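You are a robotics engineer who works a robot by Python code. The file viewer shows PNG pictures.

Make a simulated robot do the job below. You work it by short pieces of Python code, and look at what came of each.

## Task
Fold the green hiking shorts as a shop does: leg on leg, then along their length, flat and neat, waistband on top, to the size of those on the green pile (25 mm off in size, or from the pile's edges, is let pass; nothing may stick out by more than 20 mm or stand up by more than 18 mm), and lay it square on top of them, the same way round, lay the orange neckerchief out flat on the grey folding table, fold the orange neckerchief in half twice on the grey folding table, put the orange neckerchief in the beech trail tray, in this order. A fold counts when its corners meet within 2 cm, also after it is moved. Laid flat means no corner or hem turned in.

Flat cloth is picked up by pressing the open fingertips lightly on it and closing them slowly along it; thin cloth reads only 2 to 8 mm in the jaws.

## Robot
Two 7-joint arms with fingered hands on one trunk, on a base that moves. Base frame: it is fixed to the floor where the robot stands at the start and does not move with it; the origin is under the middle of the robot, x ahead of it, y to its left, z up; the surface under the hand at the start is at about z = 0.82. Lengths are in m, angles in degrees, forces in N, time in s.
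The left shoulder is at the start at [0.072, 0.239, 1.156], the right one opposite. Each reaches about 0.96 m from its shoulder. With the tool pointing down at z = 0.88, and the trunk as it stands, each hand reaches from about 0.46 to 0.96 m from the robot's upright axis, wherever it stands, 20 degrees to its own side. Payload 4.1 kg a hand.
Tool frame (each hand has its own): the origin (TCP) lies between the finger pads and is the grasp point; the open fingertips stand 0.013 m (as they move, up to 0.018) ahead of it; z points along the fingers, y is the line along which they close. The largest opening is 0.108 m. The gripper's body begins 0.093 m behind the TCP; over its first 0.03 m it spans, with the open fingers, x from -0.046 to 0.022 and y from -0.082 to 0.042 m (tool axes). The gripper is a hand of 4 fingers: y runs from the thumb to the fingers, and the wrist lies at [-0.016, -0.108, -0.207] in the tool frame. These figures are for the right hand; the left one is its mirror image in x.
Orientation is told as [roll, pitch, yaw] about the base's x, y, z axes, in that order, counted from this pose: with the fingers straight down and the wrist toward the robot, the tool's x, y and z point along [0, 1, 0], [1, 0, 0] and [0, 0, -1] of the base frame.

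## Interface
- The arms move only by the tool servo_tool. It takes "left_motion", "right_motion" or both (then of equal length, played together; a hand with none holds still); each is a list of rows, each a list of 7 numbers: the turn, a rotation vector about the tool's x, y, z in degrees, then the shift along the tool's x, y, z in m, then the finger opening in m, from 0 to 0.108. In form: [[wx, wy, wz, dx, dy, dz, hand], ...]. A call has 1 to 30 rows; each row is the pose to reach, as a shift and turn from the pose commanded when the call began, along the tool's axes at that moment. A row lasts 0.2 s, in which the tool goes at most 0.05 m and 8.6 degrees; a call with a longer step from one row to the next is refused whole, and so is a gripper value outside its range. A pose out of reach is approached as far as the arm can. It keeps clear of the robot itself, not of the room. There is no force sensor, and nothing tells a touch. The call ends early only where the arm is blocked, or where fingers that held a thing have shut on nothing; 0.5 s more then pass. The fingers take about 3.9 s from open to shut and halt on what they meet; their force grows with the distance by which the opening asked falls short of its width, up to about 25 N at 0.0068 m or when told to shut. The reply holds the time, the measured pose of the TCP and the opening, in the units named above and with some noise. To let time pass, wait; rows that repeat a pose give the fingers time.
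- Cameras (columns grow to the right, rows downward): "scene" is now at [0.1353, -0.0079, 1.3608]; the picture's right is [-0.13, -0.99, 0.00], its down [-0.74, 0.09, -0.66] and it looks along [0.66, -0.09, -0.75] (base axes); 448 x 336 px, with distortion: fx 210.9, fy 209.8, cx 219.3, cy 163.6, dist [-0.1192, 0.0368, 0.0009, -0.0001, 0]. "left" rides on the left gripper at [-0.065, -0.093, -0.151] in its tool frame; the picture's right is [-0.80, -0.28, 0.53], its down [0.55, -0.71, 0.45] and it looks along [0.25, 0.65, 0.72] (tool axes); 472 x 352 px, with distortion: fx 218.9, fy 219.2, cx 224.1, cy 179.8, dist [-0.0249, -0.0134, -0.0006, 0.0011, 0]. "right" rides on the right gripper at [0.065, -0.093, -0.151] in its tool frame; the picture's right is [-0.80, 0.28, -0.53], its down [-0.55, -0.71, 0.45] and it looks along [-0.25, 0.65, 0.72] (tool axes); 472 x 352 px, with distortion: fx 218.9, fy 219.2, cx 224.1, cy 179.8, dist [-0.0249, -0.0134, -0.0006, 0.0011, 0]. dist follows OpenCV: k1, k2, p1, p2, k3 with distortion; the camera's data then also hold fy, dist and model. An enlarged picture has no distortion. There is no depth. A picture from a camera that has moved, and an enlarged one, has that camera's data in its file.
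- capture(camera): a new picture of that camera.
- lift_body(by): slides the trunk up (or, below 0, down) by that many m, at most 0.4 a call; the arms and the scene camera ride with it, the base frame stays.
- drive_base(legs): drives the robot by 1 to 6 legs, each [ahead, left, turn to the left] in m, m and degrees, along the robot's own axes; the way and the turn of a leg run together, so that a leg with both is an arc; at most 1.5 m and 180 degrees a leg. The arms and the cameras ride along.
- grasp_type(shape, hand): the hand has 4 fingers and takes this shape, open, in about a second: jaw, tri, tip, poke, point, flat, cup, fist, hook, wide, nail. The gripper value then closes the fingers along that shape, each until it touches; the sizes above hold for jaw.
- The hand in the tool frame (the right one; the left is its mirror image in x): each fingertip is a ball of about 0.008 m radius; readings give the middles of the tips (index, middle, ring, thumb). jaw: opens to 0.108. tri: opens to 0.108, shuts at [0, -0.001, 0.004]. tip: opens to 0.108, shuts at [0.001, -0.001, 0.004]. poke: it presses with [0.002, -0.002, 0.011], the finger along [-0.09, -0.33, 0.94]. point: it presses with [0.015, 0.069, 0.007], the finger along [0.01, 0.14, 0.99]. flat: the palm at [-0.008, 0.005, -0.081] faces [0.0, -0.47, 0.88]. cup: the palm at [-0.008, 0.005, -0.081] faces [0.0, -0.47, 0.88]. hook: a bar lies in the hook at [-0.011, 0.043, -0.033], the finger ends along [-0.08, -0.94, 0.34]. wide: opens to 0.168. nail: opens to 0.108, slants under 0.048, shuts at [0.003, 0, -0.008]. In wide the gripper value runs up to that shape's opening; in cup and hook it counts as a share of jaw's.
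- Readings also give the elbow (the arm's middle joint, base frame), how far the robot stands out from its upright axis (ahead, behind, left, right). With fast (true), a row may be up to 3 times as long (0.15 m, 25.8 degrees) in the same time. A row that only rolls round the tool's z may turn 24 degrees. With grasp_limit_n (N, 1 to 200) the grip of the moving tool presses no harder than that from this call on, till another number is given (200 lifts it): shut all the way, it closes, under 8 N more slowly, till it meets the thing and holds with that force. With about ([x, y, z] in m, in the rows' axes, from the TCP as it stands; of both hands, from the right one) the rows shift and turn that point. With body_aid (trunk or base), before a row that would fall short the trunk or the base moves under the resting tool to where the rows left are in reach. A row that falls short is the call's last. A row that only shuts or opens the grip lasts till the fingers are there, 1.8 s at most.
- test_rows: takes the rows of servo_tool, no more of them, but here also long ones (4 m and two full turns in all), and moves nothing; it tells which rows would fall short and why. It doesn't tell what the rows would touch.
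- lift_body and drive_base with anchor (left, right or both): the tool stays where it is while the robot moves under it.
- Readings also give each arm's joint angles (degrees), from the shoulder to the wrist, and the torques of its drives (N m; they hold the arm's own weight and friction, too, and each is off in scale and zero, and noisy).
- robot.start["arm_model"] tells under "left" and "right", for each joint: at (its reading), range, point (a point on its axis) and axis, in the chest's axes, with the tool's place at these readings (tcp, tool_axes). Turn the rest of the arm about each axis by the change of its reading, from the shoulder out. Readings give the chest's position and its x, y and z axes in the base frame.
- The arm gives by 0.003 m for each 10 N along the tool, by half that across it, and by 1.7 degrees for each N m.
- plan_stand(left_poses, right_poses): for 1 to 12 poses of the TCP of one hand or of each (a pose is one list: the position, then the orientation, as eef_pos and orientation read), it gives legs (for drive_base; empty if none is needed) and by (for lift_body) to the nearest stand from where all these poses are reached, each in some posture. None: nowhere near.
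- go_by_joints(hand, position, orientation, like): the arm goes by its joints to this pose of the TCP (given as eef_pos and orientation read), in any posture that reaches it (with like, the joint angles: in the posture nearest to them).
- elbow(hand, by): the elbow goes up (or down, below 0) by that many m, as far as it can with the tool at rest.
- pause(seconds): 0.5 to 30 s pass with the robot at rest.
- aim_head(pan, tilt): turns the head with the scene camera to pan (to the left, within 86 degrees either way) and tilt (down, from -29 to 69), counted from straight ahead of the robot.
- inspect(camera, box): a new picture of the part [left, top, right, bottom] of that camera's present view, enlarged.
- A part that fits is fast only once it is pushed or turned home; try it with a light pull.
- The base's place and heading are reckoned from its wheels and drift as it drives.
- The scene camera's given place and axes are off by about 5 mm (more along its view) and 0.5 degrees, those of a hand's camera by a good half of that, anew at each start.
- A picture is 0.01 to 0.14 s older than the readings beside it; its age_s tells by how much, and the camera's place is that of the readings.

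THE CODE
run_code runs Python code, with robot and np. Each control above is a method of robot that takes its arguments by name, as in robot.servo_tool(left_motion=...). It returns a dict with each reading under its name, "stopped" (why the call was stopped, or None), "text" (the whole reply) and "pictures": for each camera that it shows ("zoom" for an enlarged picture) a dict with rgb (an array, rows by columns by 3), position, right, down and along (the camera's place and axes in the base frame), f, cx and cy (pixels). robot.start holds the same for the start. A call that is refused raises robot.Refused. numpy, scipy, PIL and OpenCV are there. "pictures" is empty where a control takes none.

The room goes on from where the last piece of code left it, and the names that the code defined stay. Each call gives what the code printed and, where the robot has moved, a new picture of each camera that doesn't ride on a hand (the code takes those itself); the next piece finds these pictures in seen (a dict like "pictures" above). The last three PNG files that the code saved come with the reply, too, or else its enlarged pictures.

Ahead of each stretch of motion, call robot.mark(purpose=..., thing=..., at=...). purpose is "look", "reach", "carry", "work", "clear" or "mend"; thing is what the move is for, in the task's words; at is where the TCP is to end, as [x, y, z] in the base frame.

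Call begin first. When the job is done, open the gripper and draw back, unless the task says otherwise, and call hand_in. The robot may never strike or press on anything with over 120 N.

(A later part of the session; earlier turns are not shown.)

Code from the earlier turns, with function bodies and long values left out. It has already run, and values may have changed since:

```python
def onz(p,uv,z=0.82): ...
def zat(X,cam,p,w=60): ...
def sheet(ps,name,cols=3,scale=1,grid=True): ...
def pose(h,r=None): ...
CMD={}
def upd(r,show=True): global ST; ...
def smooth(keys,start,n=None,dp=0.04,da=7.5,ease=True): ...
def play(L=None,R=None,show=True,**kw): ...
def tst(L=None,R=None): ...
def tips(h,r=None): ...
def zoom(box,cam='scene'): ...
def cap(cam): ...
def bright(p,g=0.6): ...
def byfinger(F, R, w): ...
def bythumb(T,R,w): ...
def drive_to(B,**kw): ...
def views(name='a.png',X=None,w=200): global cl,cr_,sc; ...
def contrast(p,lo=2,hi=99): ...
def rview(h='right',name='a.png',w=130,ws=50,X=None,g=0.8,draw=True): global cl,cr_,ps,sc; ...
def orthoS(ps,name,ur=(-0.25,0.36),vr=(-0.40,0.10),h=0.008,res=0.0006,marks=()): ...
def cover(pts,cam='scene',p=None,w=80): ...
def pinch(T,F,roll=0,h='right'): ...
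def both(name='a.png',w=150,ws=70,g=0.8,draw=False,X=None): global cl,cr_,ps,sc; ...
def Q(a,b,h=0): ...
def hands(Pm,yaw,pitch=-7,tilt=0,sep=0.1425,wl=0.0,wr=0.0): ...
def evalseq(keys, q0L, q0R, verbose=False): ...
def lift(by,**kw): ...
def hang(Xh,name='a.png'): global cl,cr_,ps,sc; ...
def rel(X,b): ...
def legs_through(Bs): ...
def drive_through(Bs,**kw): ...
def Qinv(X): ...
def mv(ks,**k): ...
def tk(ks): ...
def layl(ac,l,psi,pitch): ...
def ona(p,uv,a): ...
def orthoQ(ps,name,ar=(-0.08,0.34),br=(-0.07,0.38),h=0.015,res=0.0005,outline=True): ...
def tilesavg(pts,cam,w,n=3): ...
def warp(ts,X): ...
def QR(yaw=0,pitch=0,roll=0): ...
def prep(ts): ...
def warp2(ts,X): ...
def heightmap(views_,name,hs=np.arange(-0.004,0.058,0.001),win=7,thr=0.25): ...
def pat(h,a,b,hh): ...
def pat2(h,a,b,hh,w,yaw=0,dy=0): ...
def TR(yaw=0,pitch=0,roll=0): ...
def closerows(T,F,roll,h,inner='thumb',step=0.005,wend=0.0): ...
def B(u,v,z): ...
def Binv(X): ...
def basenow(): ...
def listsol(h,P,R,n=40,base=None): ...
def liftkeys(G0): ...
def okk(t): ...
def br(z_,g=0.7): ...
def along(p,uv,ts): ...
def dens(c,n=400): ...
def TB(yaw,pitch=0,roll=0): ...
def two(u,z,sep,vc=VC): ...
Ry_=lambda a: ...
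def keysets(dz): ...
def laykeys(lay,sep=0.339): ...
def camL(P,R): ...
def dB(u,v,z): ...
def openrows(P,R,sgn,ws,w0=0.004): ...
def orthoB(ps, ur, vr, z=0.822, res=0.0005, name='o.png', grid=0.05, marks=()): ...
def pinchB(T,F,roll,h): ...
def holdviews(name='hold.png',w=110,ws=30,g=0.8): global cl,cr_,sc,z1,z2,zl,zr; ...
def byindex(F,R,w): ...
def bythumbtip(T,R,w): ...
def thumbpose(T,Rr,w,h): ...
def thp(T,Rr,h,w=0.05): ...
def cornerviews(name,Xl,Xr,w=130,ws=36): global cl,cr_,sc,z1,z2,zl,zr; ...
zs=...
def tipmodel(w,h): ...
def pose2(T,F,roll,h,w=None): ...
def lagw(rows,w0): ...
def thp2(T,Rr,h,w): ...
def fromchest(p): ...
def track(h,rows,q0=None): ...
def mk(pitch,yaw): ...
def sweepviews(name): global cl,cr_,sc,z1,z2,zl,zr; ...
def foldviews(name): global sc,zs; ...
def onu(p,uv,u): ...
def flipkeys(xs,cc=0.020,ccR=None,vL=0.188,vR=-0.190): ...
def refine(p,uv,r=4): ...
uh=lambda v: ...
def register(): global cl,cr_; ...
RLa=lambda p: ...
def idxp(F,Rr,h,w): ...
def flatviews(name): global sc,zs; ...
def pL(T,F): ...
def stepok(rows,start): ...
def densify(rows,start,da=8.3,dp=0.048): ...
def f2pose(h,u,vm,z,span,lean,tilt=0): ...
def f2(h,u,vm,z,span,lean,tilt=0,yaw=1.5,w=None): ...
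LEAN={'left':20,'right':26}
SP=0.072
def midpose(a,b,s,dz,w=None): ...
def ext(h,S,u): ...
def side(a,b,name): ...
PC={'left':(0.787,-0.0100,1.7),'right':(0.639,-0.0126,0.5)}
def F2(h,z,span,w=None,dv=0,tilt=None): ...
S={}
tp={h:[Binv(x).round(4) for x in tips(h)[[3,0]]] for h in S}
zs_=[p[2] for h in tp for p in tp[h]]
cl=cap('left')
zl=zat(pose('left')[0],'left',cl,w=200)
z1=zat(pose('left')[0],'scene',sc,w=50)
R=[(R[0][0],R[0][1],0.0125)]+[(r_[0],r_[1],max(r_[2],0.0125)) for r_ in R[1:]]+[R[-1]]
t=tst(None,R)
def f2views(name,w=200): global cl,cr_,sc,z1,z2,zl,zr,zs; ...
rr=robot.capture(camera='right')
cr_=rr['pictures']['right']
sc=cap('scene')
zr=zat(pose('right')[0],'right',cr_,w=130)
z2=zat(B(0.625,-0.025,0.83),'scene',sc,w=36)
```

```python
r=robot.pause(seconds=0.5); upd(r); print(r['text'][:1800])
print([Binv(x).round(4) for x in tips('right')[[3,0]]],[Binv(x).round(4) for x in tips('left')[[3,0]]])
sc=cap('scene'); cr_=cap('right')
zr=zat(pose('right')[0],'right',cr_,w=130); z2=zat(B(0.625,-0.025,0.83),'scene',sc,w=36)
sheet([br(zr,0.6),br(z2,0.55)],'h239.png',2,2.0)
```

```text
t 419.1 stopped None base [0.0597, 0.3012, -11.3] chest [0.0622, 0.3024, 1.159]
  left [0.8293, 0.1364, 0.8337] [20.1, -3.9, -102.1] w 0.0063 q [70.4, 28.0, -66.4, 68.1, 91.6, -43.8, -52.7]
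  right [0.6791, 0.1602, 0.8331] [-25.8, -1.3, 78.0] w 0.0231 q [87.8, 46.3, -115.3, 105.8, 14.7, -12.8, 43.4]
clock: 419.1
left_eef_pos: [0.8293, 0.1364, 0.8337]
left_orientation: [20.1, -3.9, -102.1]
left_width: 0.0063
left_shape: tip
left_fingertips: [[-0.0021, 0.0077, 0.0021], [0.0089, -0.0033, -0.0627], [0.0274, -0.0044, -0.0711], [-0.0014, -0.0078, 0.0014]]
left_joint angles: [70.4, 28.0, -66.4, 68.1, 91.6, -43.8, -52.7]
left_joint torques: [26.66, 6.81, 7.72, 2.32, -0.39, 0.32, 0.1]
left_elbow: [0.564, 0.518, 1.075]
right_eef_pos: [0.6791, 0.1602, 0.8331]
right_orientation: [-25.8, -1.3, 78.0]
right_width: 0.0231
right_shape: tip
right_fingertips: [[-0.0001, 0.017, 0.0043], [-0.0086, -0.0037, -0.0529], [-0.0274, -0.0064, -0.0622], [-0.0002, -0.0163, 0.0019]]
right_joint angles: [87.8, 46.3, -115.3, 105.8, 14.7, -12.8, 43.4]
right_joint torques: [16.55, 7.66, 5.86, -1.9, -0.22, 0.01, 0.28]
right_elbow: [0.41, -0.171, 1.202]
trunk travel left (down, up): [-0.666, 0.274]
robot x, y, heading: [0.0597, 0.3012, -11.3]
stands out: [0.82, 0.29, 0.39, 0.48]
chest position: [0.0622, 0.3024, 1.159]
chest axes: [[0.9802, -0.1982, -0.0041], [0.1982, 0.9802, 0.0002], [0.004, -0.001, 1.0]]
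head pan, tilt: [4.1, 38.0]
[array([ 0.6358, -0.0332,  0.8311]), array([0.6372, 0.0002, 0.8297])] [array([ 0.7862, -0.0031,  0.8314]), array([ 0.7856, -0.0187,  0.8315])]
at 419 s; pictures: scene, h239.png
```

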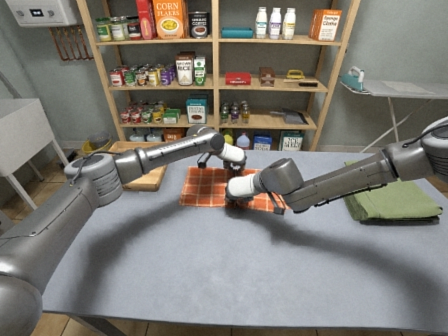

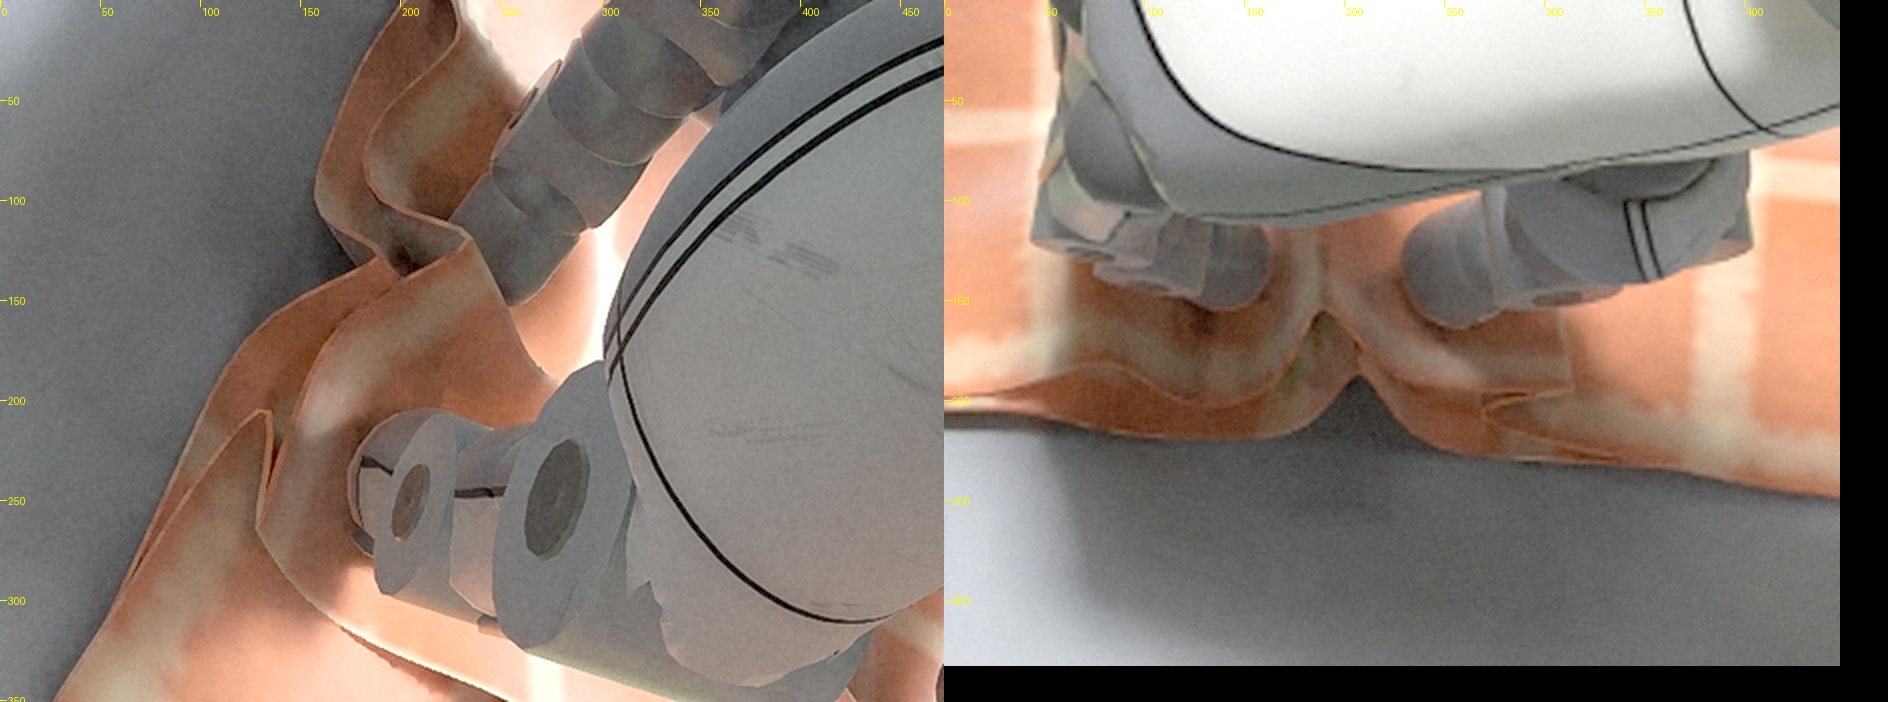

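```python
PCr=PC['right']
R=[F2('right',z,0.062,dv=-0.004,w=w) for z,w in ((0.833,0.026),(0.84,0.032),(0.85,0.04),(0.862,0.048),(0.872,0.055),(0.878,0.058),(0.88,0.058))]
Pl,Rl,_=CMD['left']
L=[(Pl+dB(du,0,dz),Rl,0.0) for du,dz in ((0,0),(0,0),(0,0.003),(0,0.009),(-0.001,0.017),(-0.002,0.026),(-0.003,0.032))]
t=tst(L,R); print(t)
if okk(t):
    robot.mark(purpose='mend',thing='orange neckerchief',at=[float(x) for x in L[-1][0]])
    r=play(L,R); print([Binv(x).round(4) for x in tips('right')[[3,0]]]); f2views('240.png')
```

```text
every row is in reach
t 421.1 stopped None base [0.0597, 0.3012, -11.3] chest [0.0632, 0.3022, 1.1589]
  left [0.8271, 0.1372, 0.8643] [20.0, -3.8, -102.0] w 0.0036 q [72.0, 30.1, -65.8, 71.7, 90.9, -45.5, -49.2]
  right [0.6793, 0.1599, 0.8823] [-25.8, -1.4, 78.0] w 0.0554 q [95.5, 48.5, -118.0, 109.6, 18.9, -11.6, 44.3]
  err left [ 0.0015 -0.001  -0.0007] [ 0.1  0.1 -0.1]
  err right [-0.001  -0.0003 -0.0002] [-0.1  0.2 -0.2]
["left joints allow a turn about the tool's z of: [40.0, -50.0]", "right joints allow a turn about the tool's z of: [150.0, -90.0]"]
[array([ 0.641 , -0.0541,  0.8796]), array([0.638 , 0.0194, 0.8799])]
at 421 s; pictures: scene, h240.png, o240.png
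```

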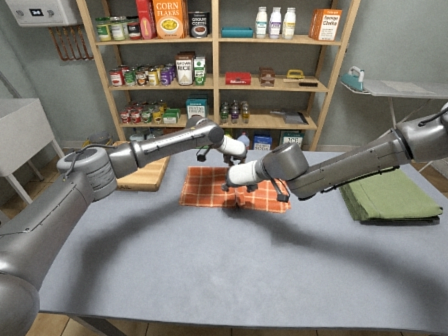

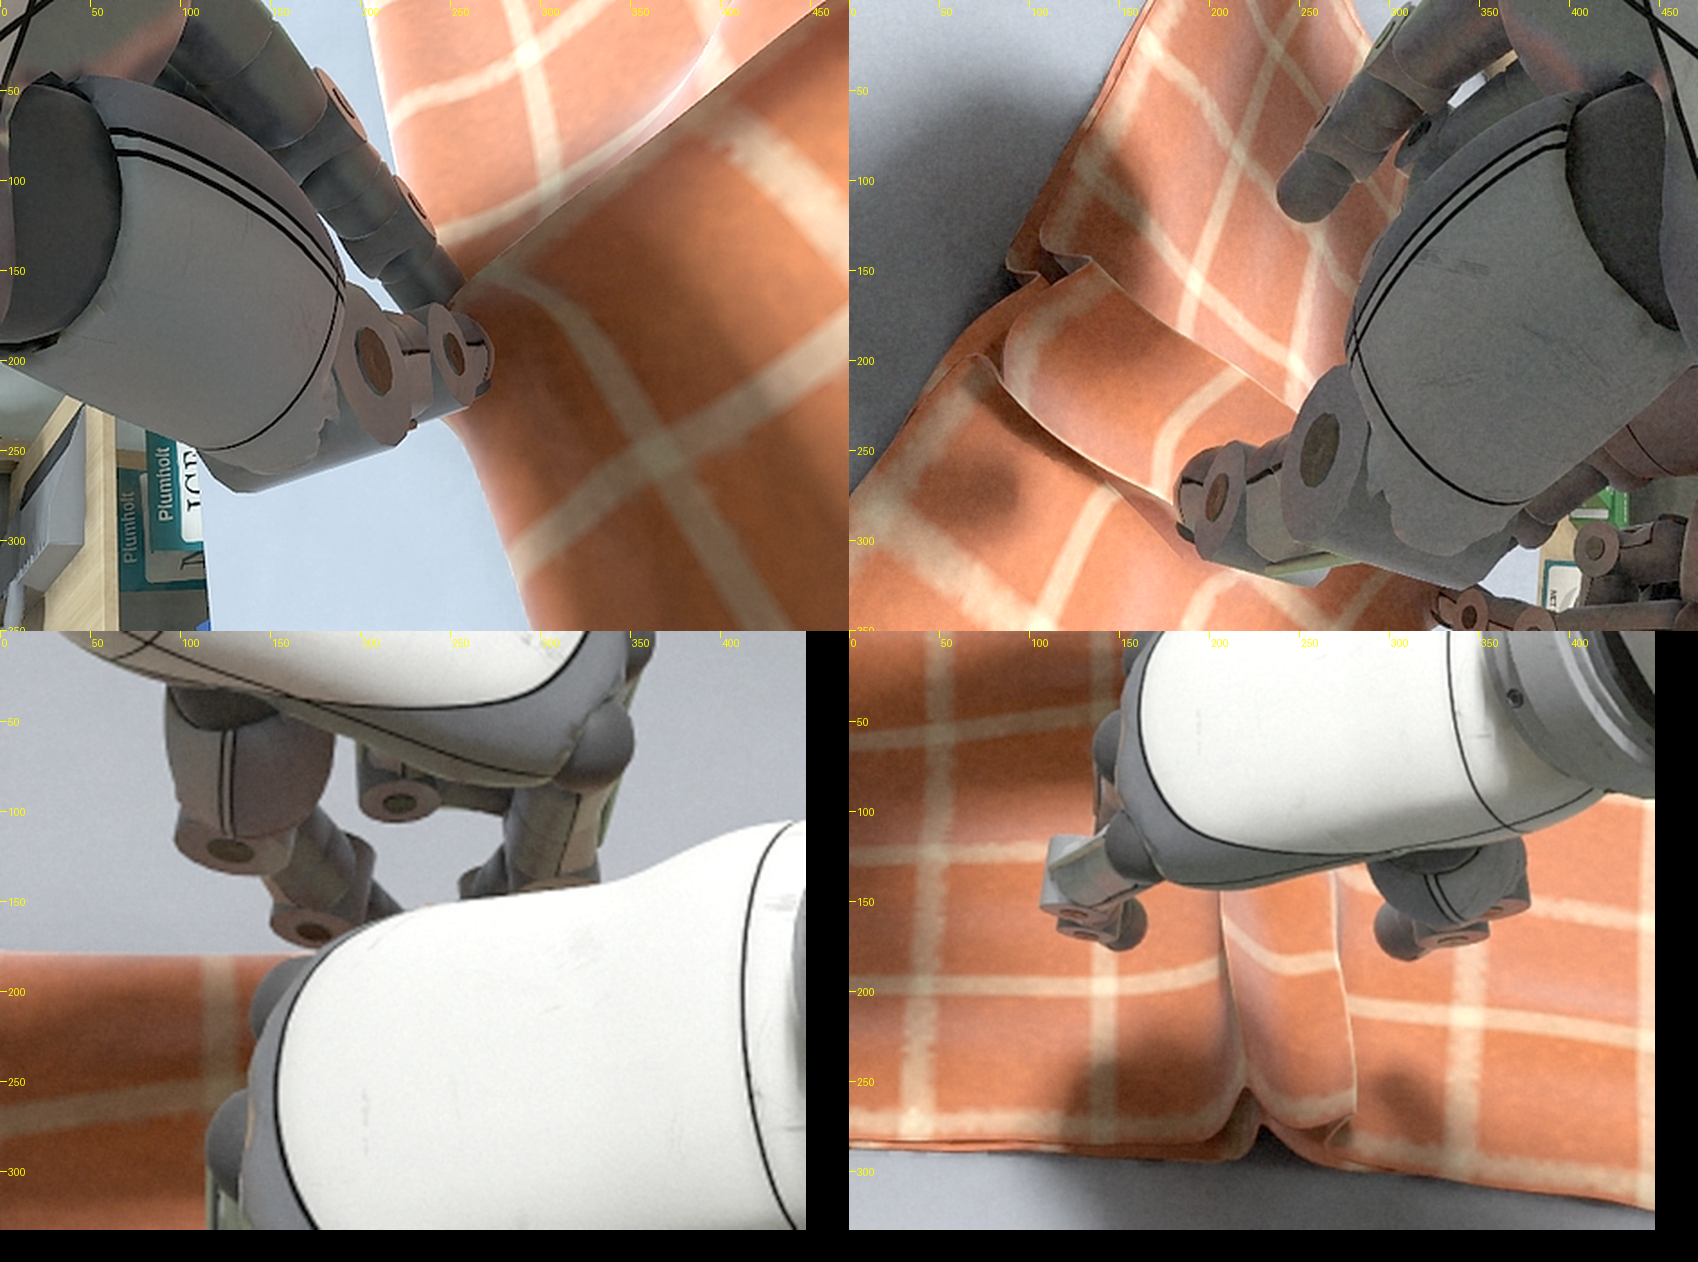

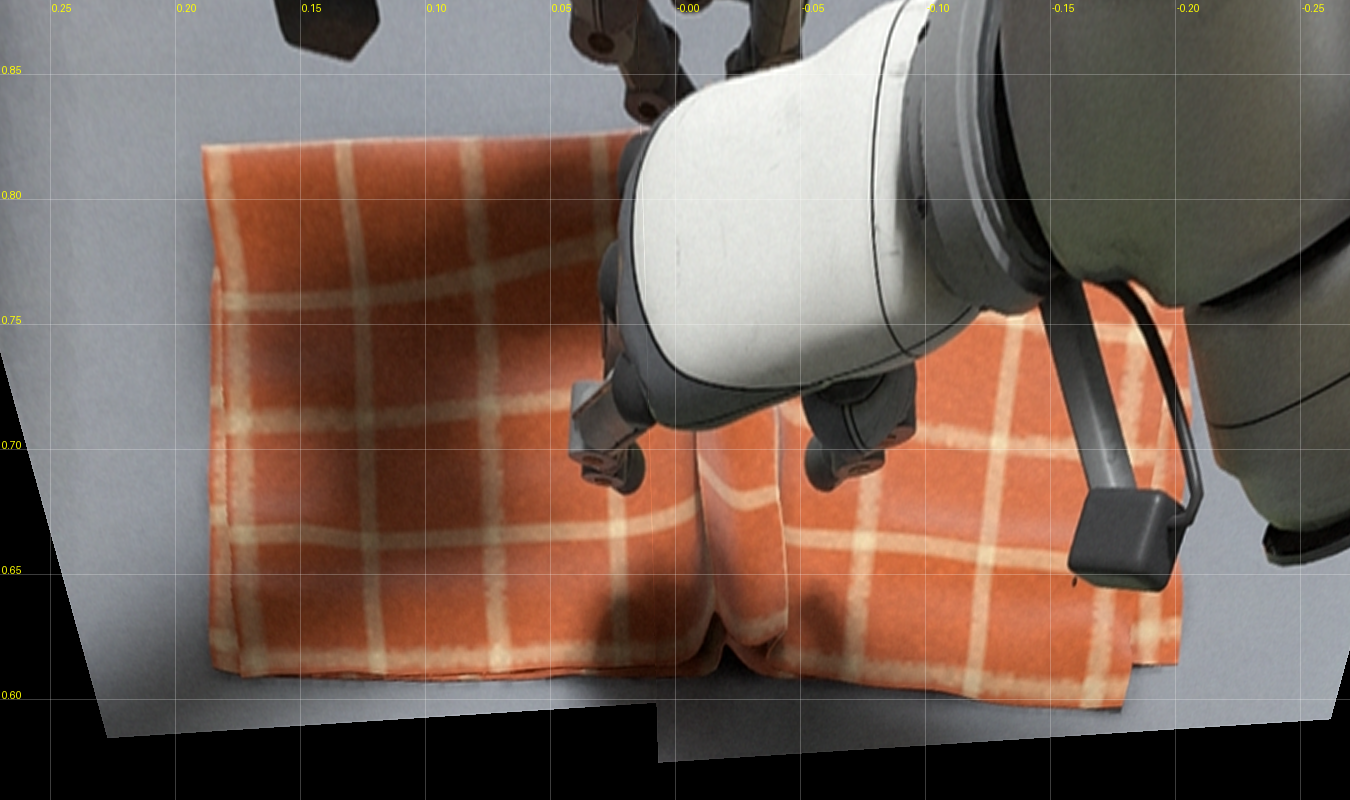

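```python
def thumb90(h,T,lean,yaw=0,span=0.05,tilt=12):
    s=1 if h=='left' else -1
    d=np.array([np.sin(np.radians(yaw))*s,-s*np.cos(np.radians(yaw)),0])*span*np.cos(np.radians(tilt))+np.array([0,0,span*np.sin(np.radians(tilt))])
    T=np.array(T,float); return pose2(T,T+d,-lean,h)
Pl,Rl,_=CMD['left']
L=[(Pl+dB(0.001,0,-0.008),Rl,0.0),(Pl+dB(0.002,0,-0.018),Rl,0.0),(Pl+dB(0.003,0,-0.025),Rl,0.014),(Pl+dB(0.003,0,-0.025),Rl,0.026),(Pl+dB(0.003,0,-0.018),Rl,0.036),(Pl+dB(0.002,0.002,0.0),Rl,0.036)]
gl=thumb90('left',(0.623,0.164,0.846),18,yaw=25); gr=thumb90('right',(0.604,-0.168,0.846),20,yaw=-25)
print(Binv(gl[0]+gl[1]@tipmodel(gl[2],'left')[1]),Binv(gr[0]+gr[1]@tipmodel(gr[2],'right')[1]))
L+=smooth([midpose(L[-1],gl,0.45,0.025),gl],L[-1],n=9)
R=smooth([midpose(CMD['right'],gr,0.5,0.012),gr],CMD['right'],n=11)
t=tst(L,R); print(t); print([(int(x[0][5]),round(x[1],3)) for x in track('right',R)][-1],[(int(x[0][5]),round(x[1],3)) for x in track('left',L)][-1])
if okk(t):
    robot.mark(purpose='mend',thing='orange neckerchief',at=[float(x) for x in gr[0]])
    r=play(L,R)
    for h in ('left','right'): print(h,[Binv(x).round(4) for x in tips(h)[[3,0]]])
    flatviews('241.png'); cornerviews('h241.png',B(0.625,0.16,0.825),B(0.61,-0.175,0.825),w=170,ws=45)
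```

```text
[0.6437 0.1197 0.8564] [ 0.6247 -0.1237  0.8564]
every row is in reach
(-22, np.float64(0.918)) (-38, np.float64(0.958))
t 424.6 stopped None base [0.0597, 0.3012, -11.3] chest [0.0618, 0.3029, 1.1585]
  left [0.7076, 0.3166, 0.8534] [17.7, -14.0, -74.4] w 0.0353 q [41.3, 57.6, -57.1, 119.6, 38.9, -39.0, 11.1]
  right [0.6303, 0.0385, 0.8537] [-19.6, -13.9, 51.8] w 0.0356 q [66.4, 67.6, -96.5, 118.1, 1.7, -22.1, 59.2]
  err left [ 0.0012  0.0002 -0.0008] [-0.2 -0.2  0.1]
  err right [-0.0012 -0.     -0.0004] [ 0.  -0.1 -0.1]
["left joints allow a turn about the tool's z of: [260.0, -140.0]", "right joints allow a turn about the tool's z of: [110.0, -300.0]"]
left [array([0.6237, 0.1648, 0.8444]), array([0.6448, 0.1204, 0.8553])]
right [array([ 0.6029, -0.1688,  0.8452]), array([ 0.6236, -0.1228,  0.8564])]
at 425 s; pictures: scene, o241.png, h241.png
```

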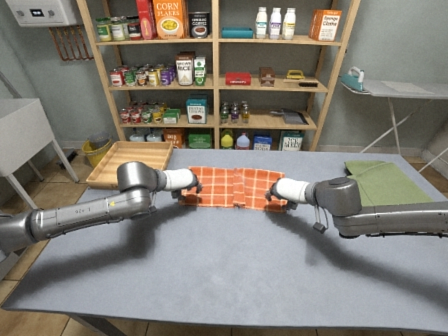

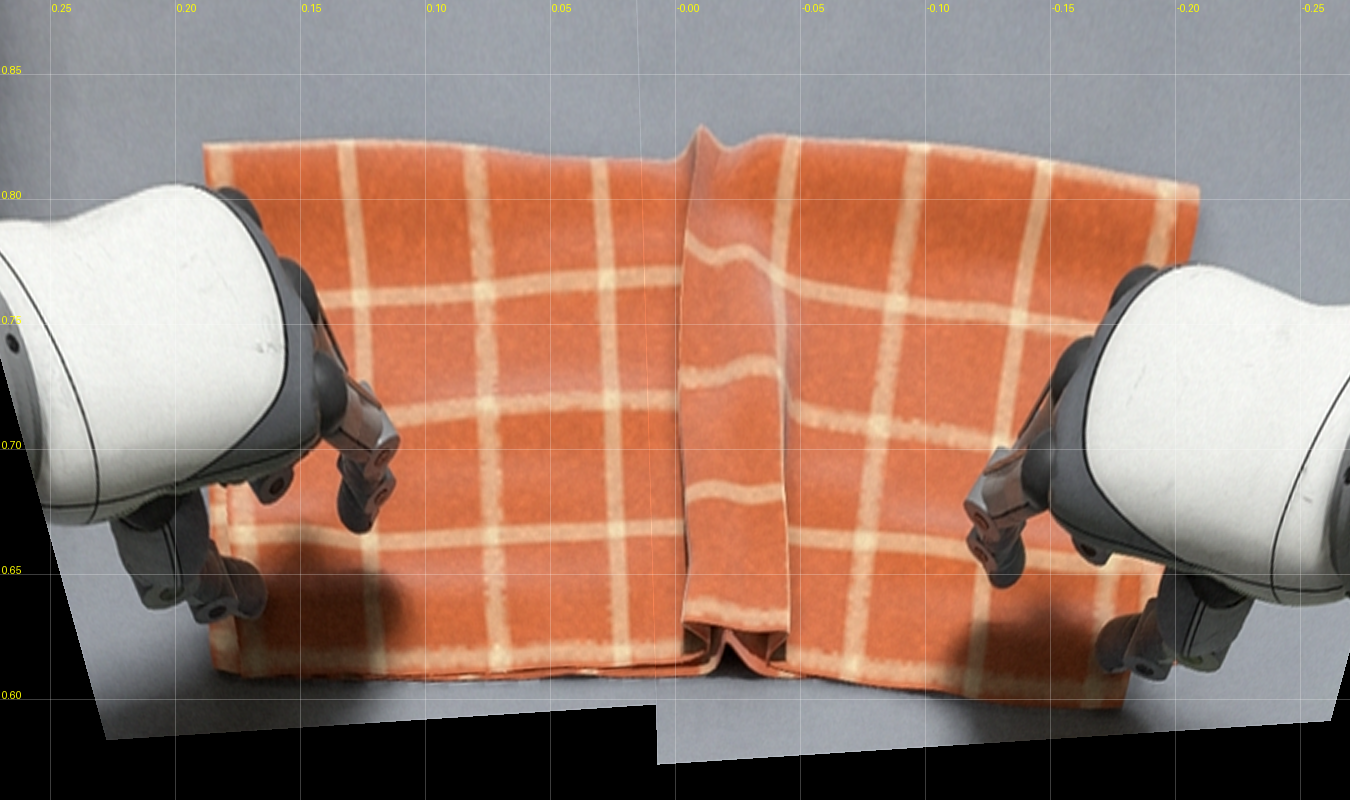

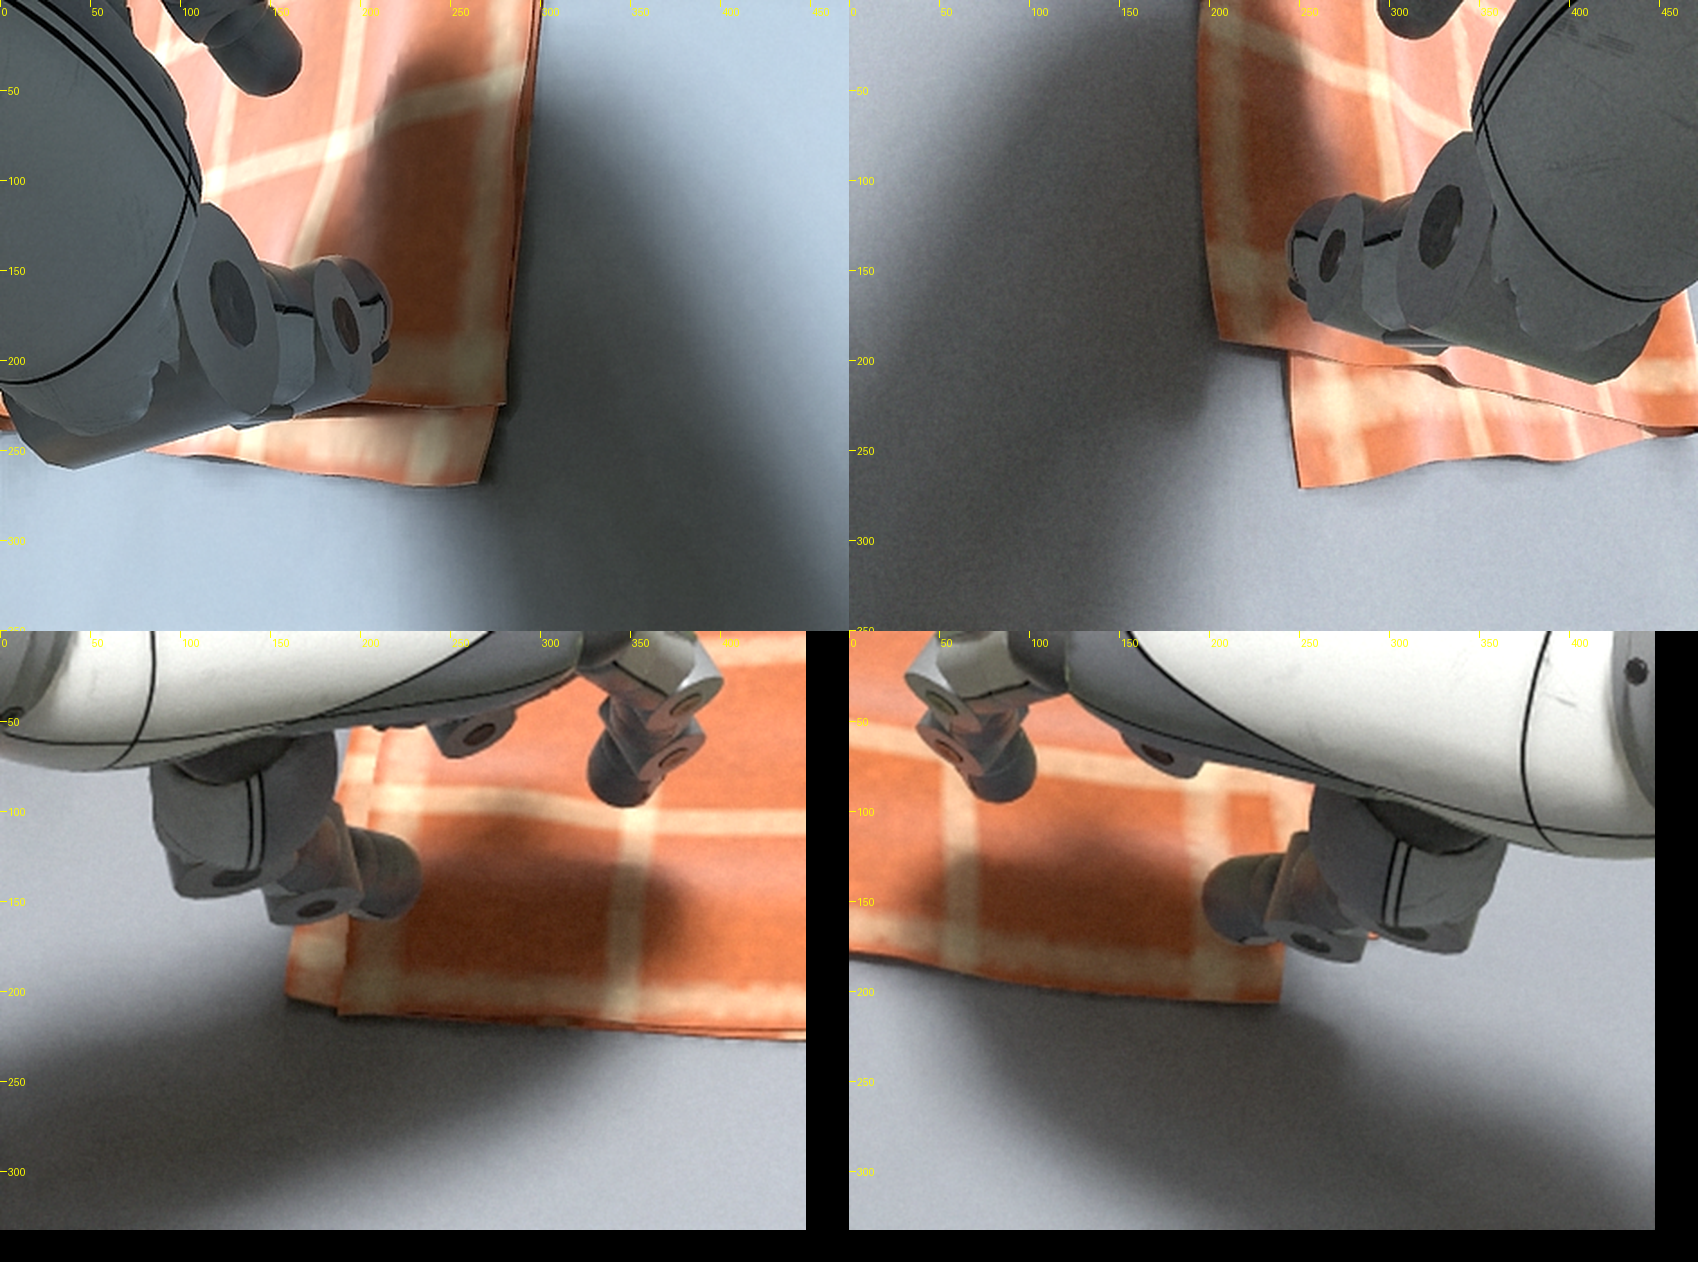

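```python
TLp=np.array([0.623,0.164,0.8292]); TRp=np.array([0.6045,-0.168,0.8283])
fL=lambda T:thumb90('left',T,18,yaw=25); fR=lambda T:thumb90('right',T,20,yaw=-25)
L=[fL(TLp+[0,0,dz]) for dz in (0.009,0.003,0,0)]; R=[fR(TRp+[0,0,dz]) for dz in (0.009,0.003,0,0)]
for s in (0.1,0.25,0.42,0.6,0.78,0.92,1):
    L.append(L[-1]); R.append(fR(TRp+np.array([0.009,-0.031,0])*s))
t=tst(L,R); print(t)
if okk(t):
    robot.mark(purpose='mend',thing='orange neckerchief',at=[float(x) for x in R[-1][0]])
    r=play(L,R)
    for h in ('left','right'): print(h,[Binv(x).round(4) for x in tips(h)[[3,0]]])
    flatviews('242.png'); cornerviews('h242.png',B(0.625,0.16,0.825),B(0.62,-0.19,0.825),w=170,ws=45)
```

```text
every row is in reach
t 427.2 stopped None base [0.0597, 0.3012, -11.3] chest [0.0602, 0.3032, 1.1586]
  left [0.7074, 0.3158, 0.8396] [17.9, -13.8, -74.5] w 0.0337 q [40.4, 56.5, -57.6, 118.2, 37.7, -38.3, 10.4]
  right [0.6332, 0.0077, 0.8394] [-19.6, -13.9, 51.9] w 0.0366 q [63.0, 69.3, -94.7, 114.3, 0.6, -16.8, 57.8]
  err left [ 0.001  -0.0006  0.0022] [ 0.1 -0.3  0.1]
  err right [-0.0015  0.0014  0.003 ] [ 0.  -0.1 -0. ]
["left joints allow a turn about the tool's z of: [260.0, -150.0]", "right joints allow a turn about the tool's z of: [120.0, -290.0]"]
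left [array([0.6237, 0.164 , 0.8307]), array([0.6448, 0.1195, 0.8414])]
right [array([ 0.6122, -0.1978,  0.831 ]), array([ 0.6324, -0.1524,  0.8421])]
at 427 s; pictures: scene, o242.png, h242.png
```

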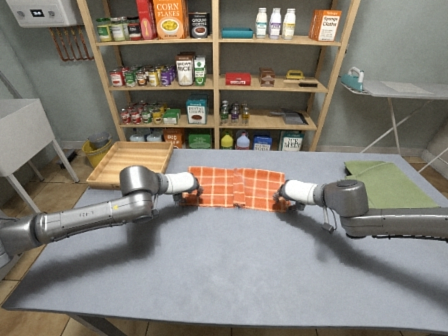

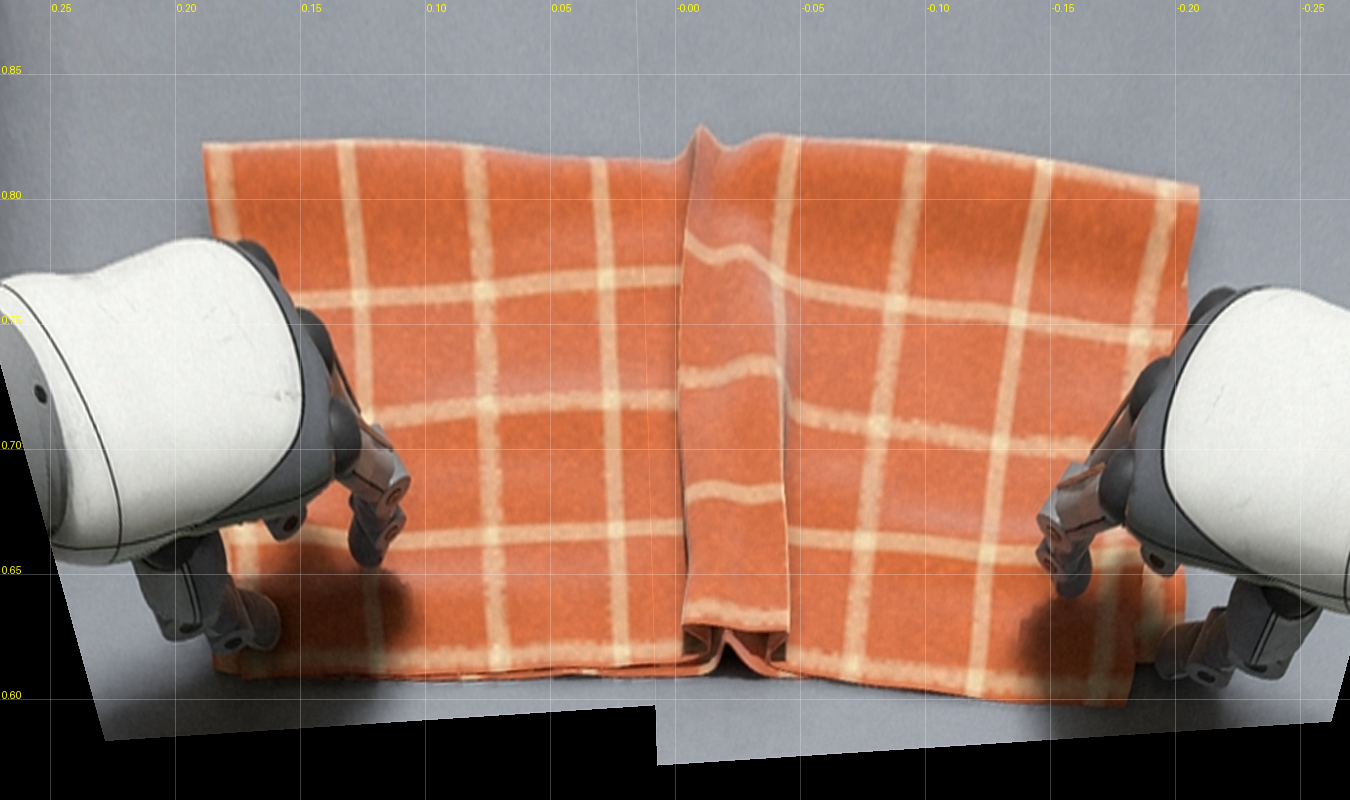

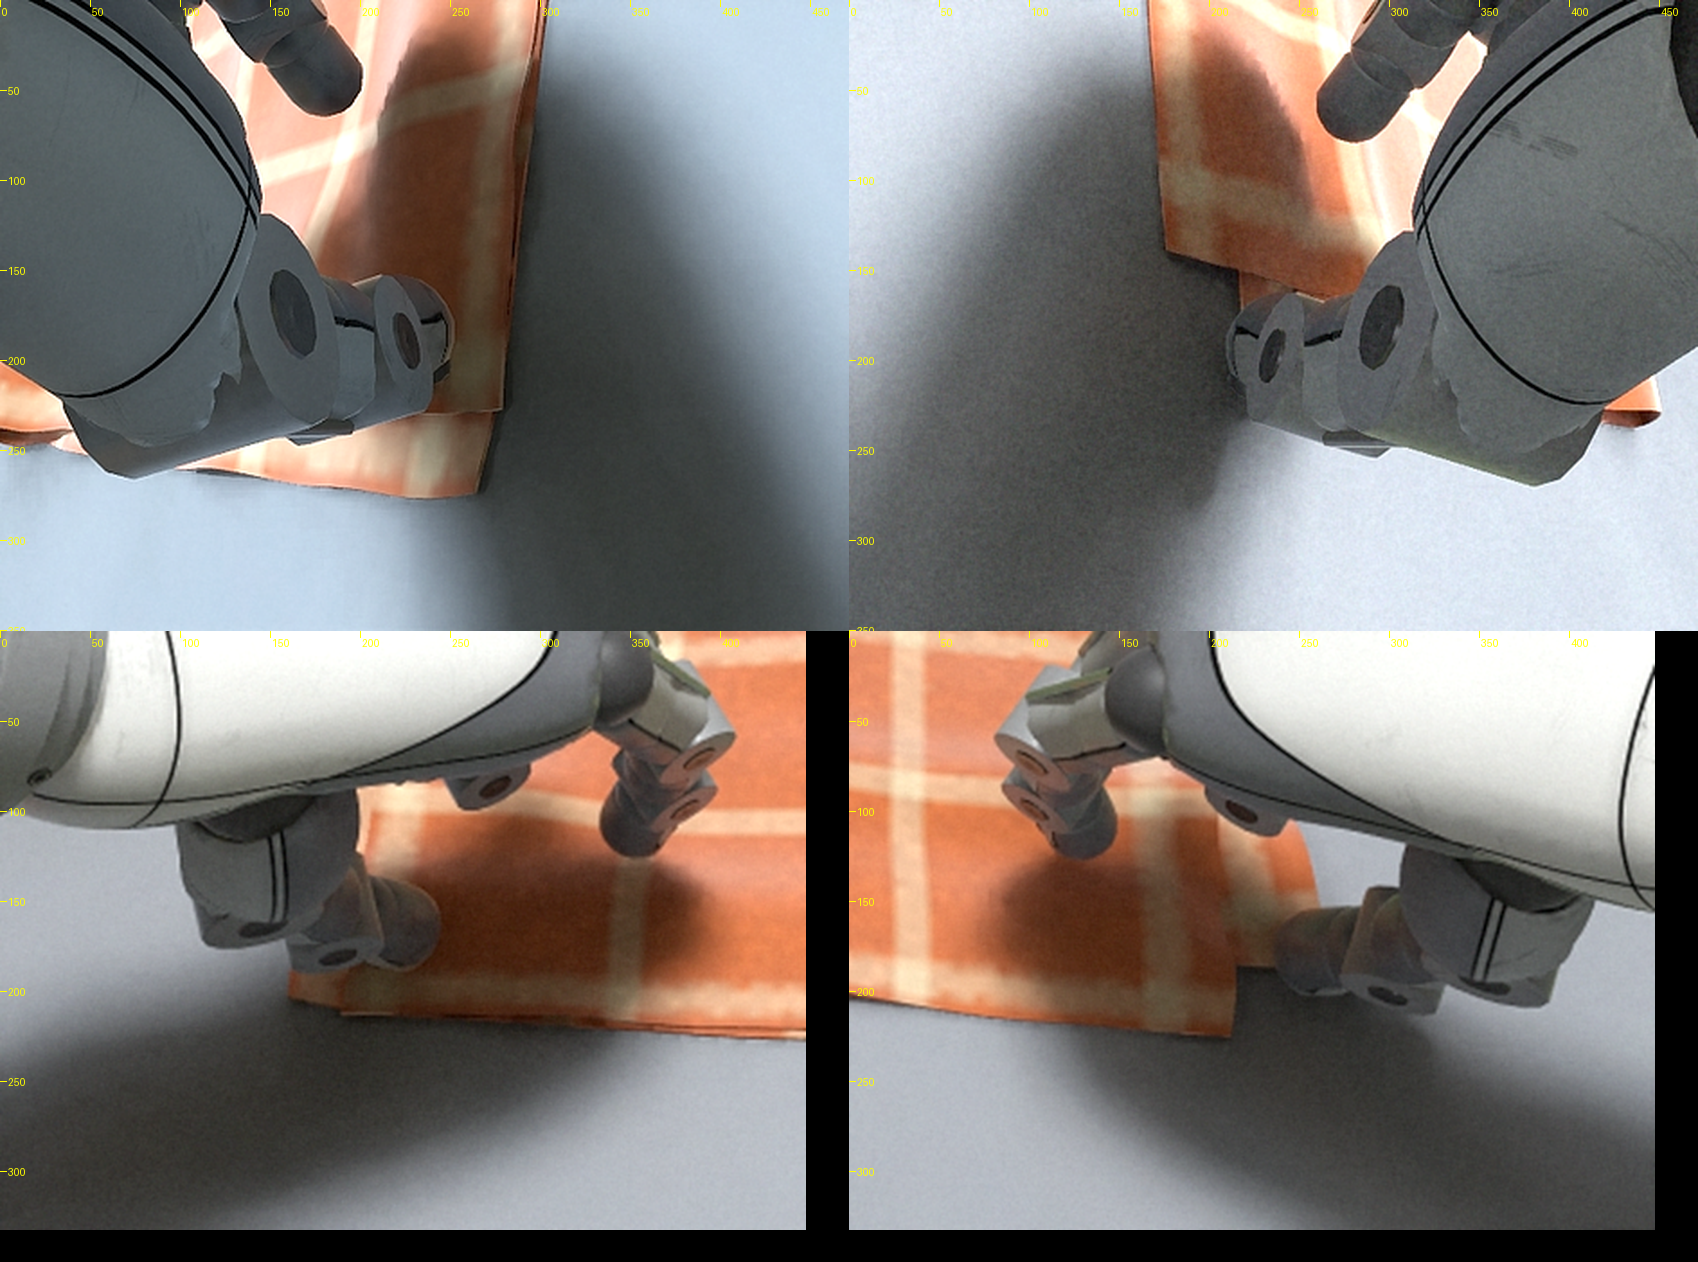

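```python
fL=lambda T:thumb90('left',T,14,yaw=25,span=0.086,tilt=5); fR=lambda T:thumb90('right',T,14,yaw=-25,span=0.086,tilt=5)
def upby(p,dz): return (p[0]+np.array([0,0,dz]),p[1],p[2])
L=[upby(CMD['left'],0.008)]; R=[upby(CMD['right'],0.009)]
L+=smooth([fL(TLp+[0,0,0.012])],L[-1],n=6); R+=smooth([fR(TRp+[0,0,0.013])],R[-1],n=6)
L+=[fL(TLp+[0,0,dz]) for dz in (0.008,0.003,0,0)]; R+=[fR(TRp+[0,0,dz]) for dz in (0.008,0.003,0,0)]
for s in (0.1,0.25,0.42,0.6,0.78,0.92,1):
    L.append(L[-1]); R.append(fR(TRp+np.array([0.009,-0.031,0])*s))
t=tst(L,R); print(t)
if okk(t):
    robot.mark(purpose='mend',thing='orange neckerchief',at=[float(x) for x in R[-1][0]])
    r=play(L,R)
    for h in ('left','right'): print(h,[Binv(x).round(4) for x in tips(h)[[3,0]]])
    flatviews('243.png'); cornerviews('h243.png',B(0.625,0.16,0.825),B(0.62,-0.19,0.825),w=170,ws=45)
```

```text
every row is in reach
t 431.3 stopped None base [0.0597, 0.3012, -11.3] chest [0.0613, 0.3032, 1.1586]
  left [0.7107, 0.2981, 0.8364] [14.0, -6.1, -73.4] w 0.0733 q [48.4, 53.7, -61.6, 115.6, 46.1, -46.8, 10.4]
  right [0.6439, 0.0234, 0.8369] [-13.7, -6.1, 50.6] w 0.0733 q [79.7, 64.5, -110.0, 113.5, 19.0, -17.2, 54.0]
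  err left [0.001  0.0004 0.0007] [ 0.4 -0.2 -0.1]
  err right [-0.0011  0.0012  0.0021] [-0.3  0.2 -0.1]
["left joints allow a turn about the tool's z of: [240.0, -140.0]", "right joints allow a turn about the tool's z of: [140.0, -310.0]"]
left [array([0.6236, 0.1653, 0.83  ]), array([0.6606, 0.0863, 0.8375])]
right [array([ 0.611 , -0.1992,  0.8301]), array([ 0.6482, -0.1201,  0.8377])]
at 431 s; pictures: scene, o243.png, h243.png
```

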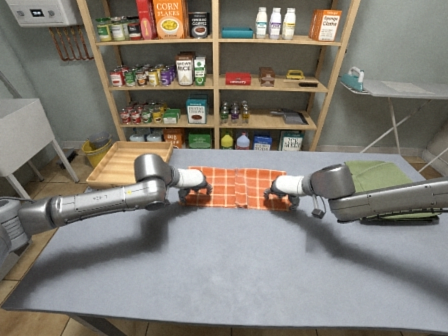

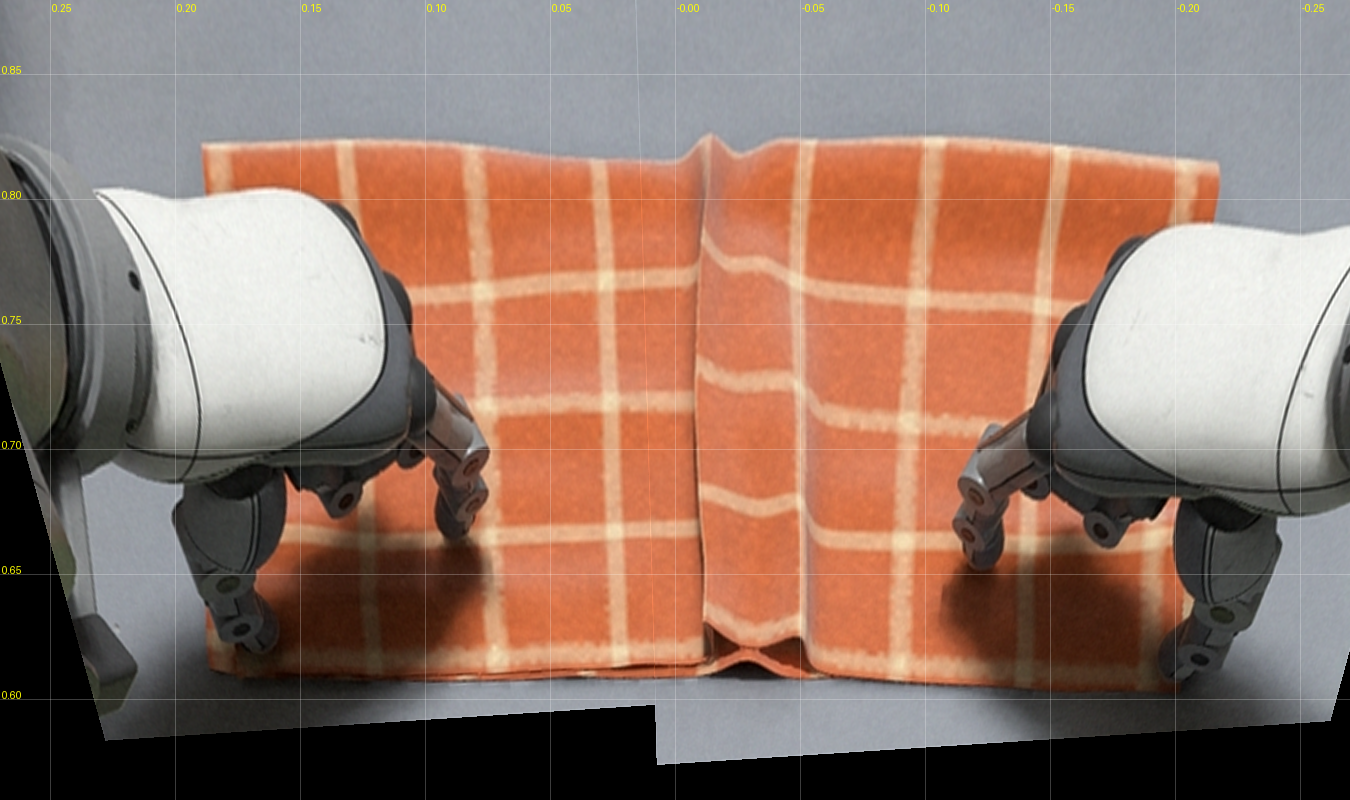

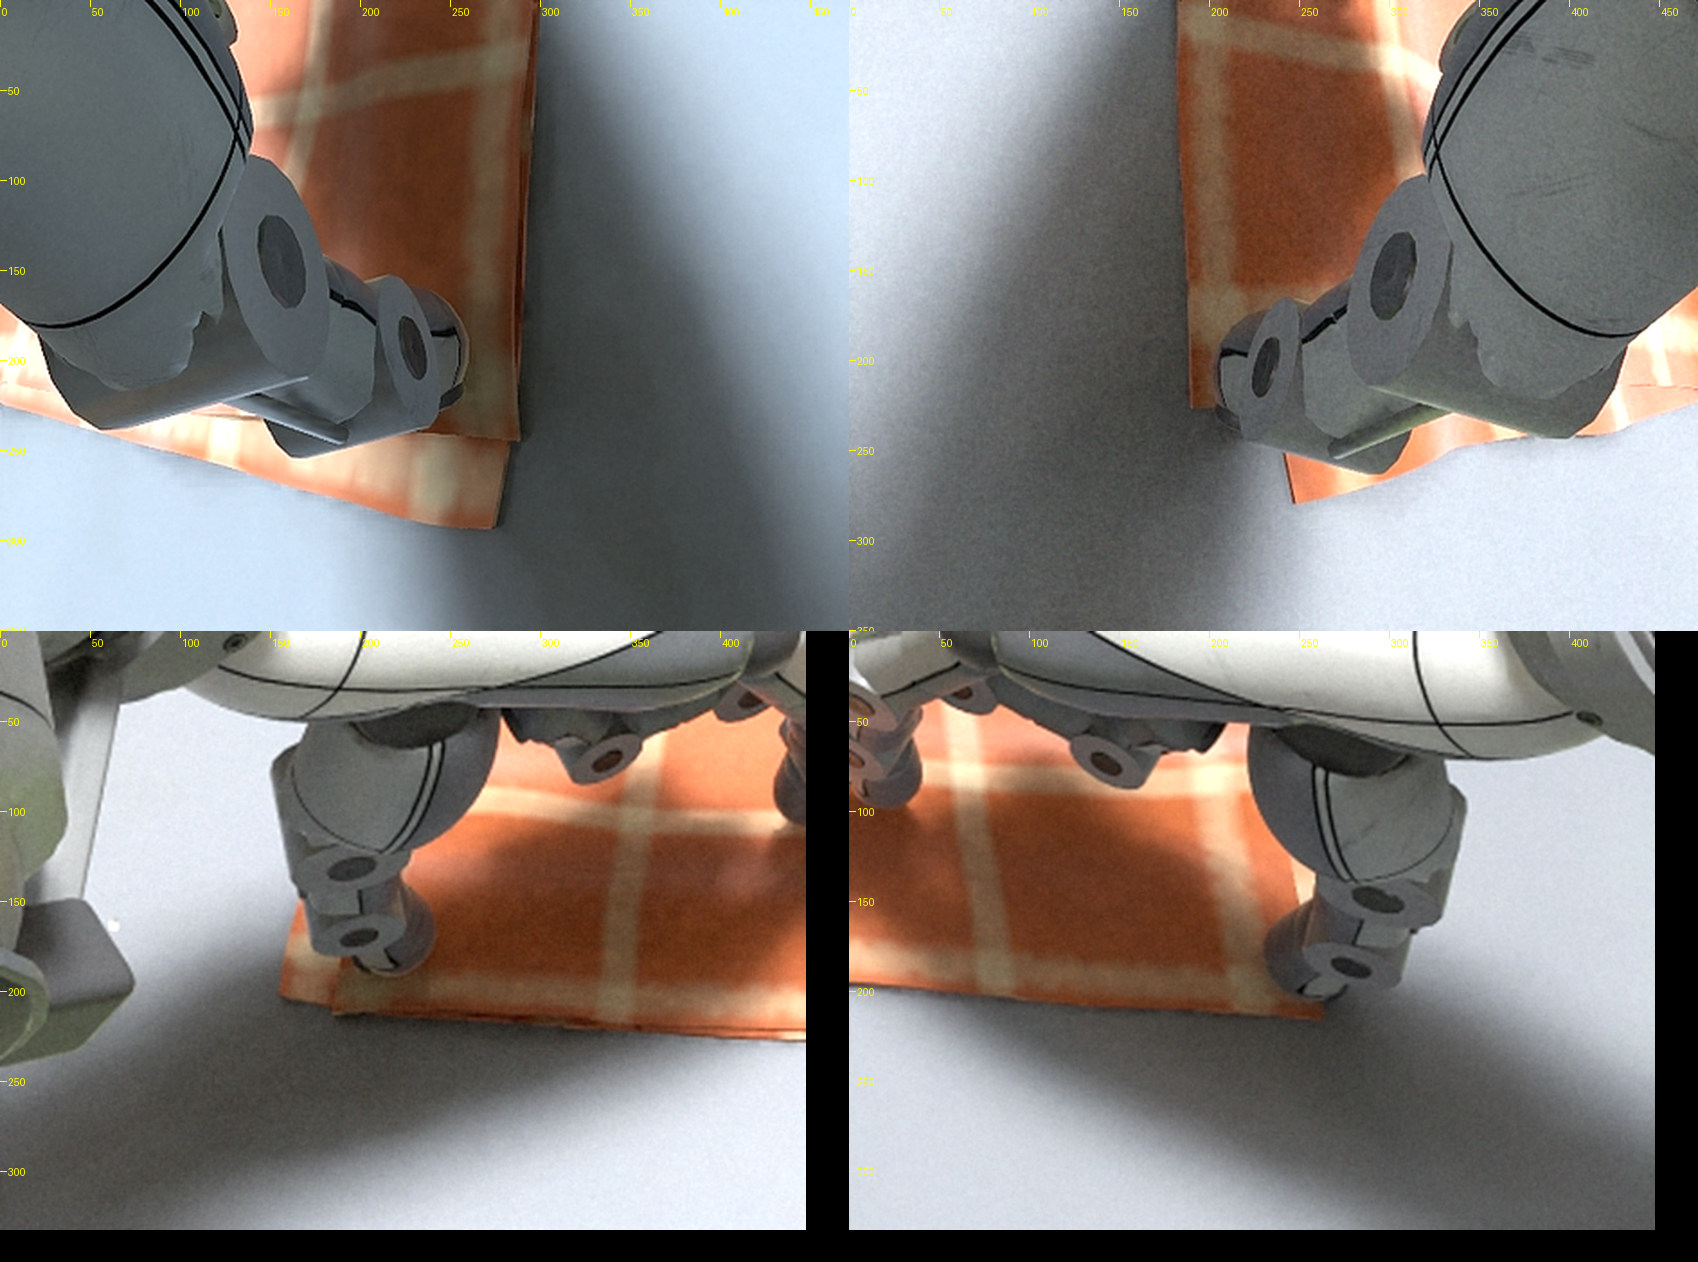

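```python
print('topR',Binv(onz(zr,np.array((190,226)),0.8225)).round(4),Binv(onz(z2,np.array((264,216)),0.8225)).round(4))
print('lowR',Binv(onz(zr,np.array((247,279)),0.8215)).round(4))
print('topL',Binv(onz(zl,np.array((289,245)),0.823)).round(4),Binv(onz(z1,np.array((185,213)),0.823)).round(4))
print('lowL',Binv(onz(zl,np.array((276,293)),0.8215)).round(4),Binv(onz(z1,np.array((155,203)),0.8215)).round(4))
zq=zat(B(0.62,-0.03,0.83),'scene',sc,w=36); zq2=zat(B(0.80,-0.02,0.83),'scene',sc,w=36)
orthoB([cr_],(0.58,0.84),(-0.26,-0.10),z=0.822,res=0.0003,name='o244.png',grid=0.01)
sheet([br(zq,0.7),br(zq2,0.7)],'h244.png',2,1.9)
```

```text
topR [ 0.6023 -0.2027  0.8225] [ 0.6034 -0.2022  0.8225]
lowR [ 0.6229 -0.2179  0.8215]
topL [0.6076 0.1753 0.823 ] [0.6086 0.1747 0.823 ]
lowL [0.6122 0.1862 0.8215] [0.6136 0.1866 0.8215]
at 431 s; pictures: o244.png, h244.png
```

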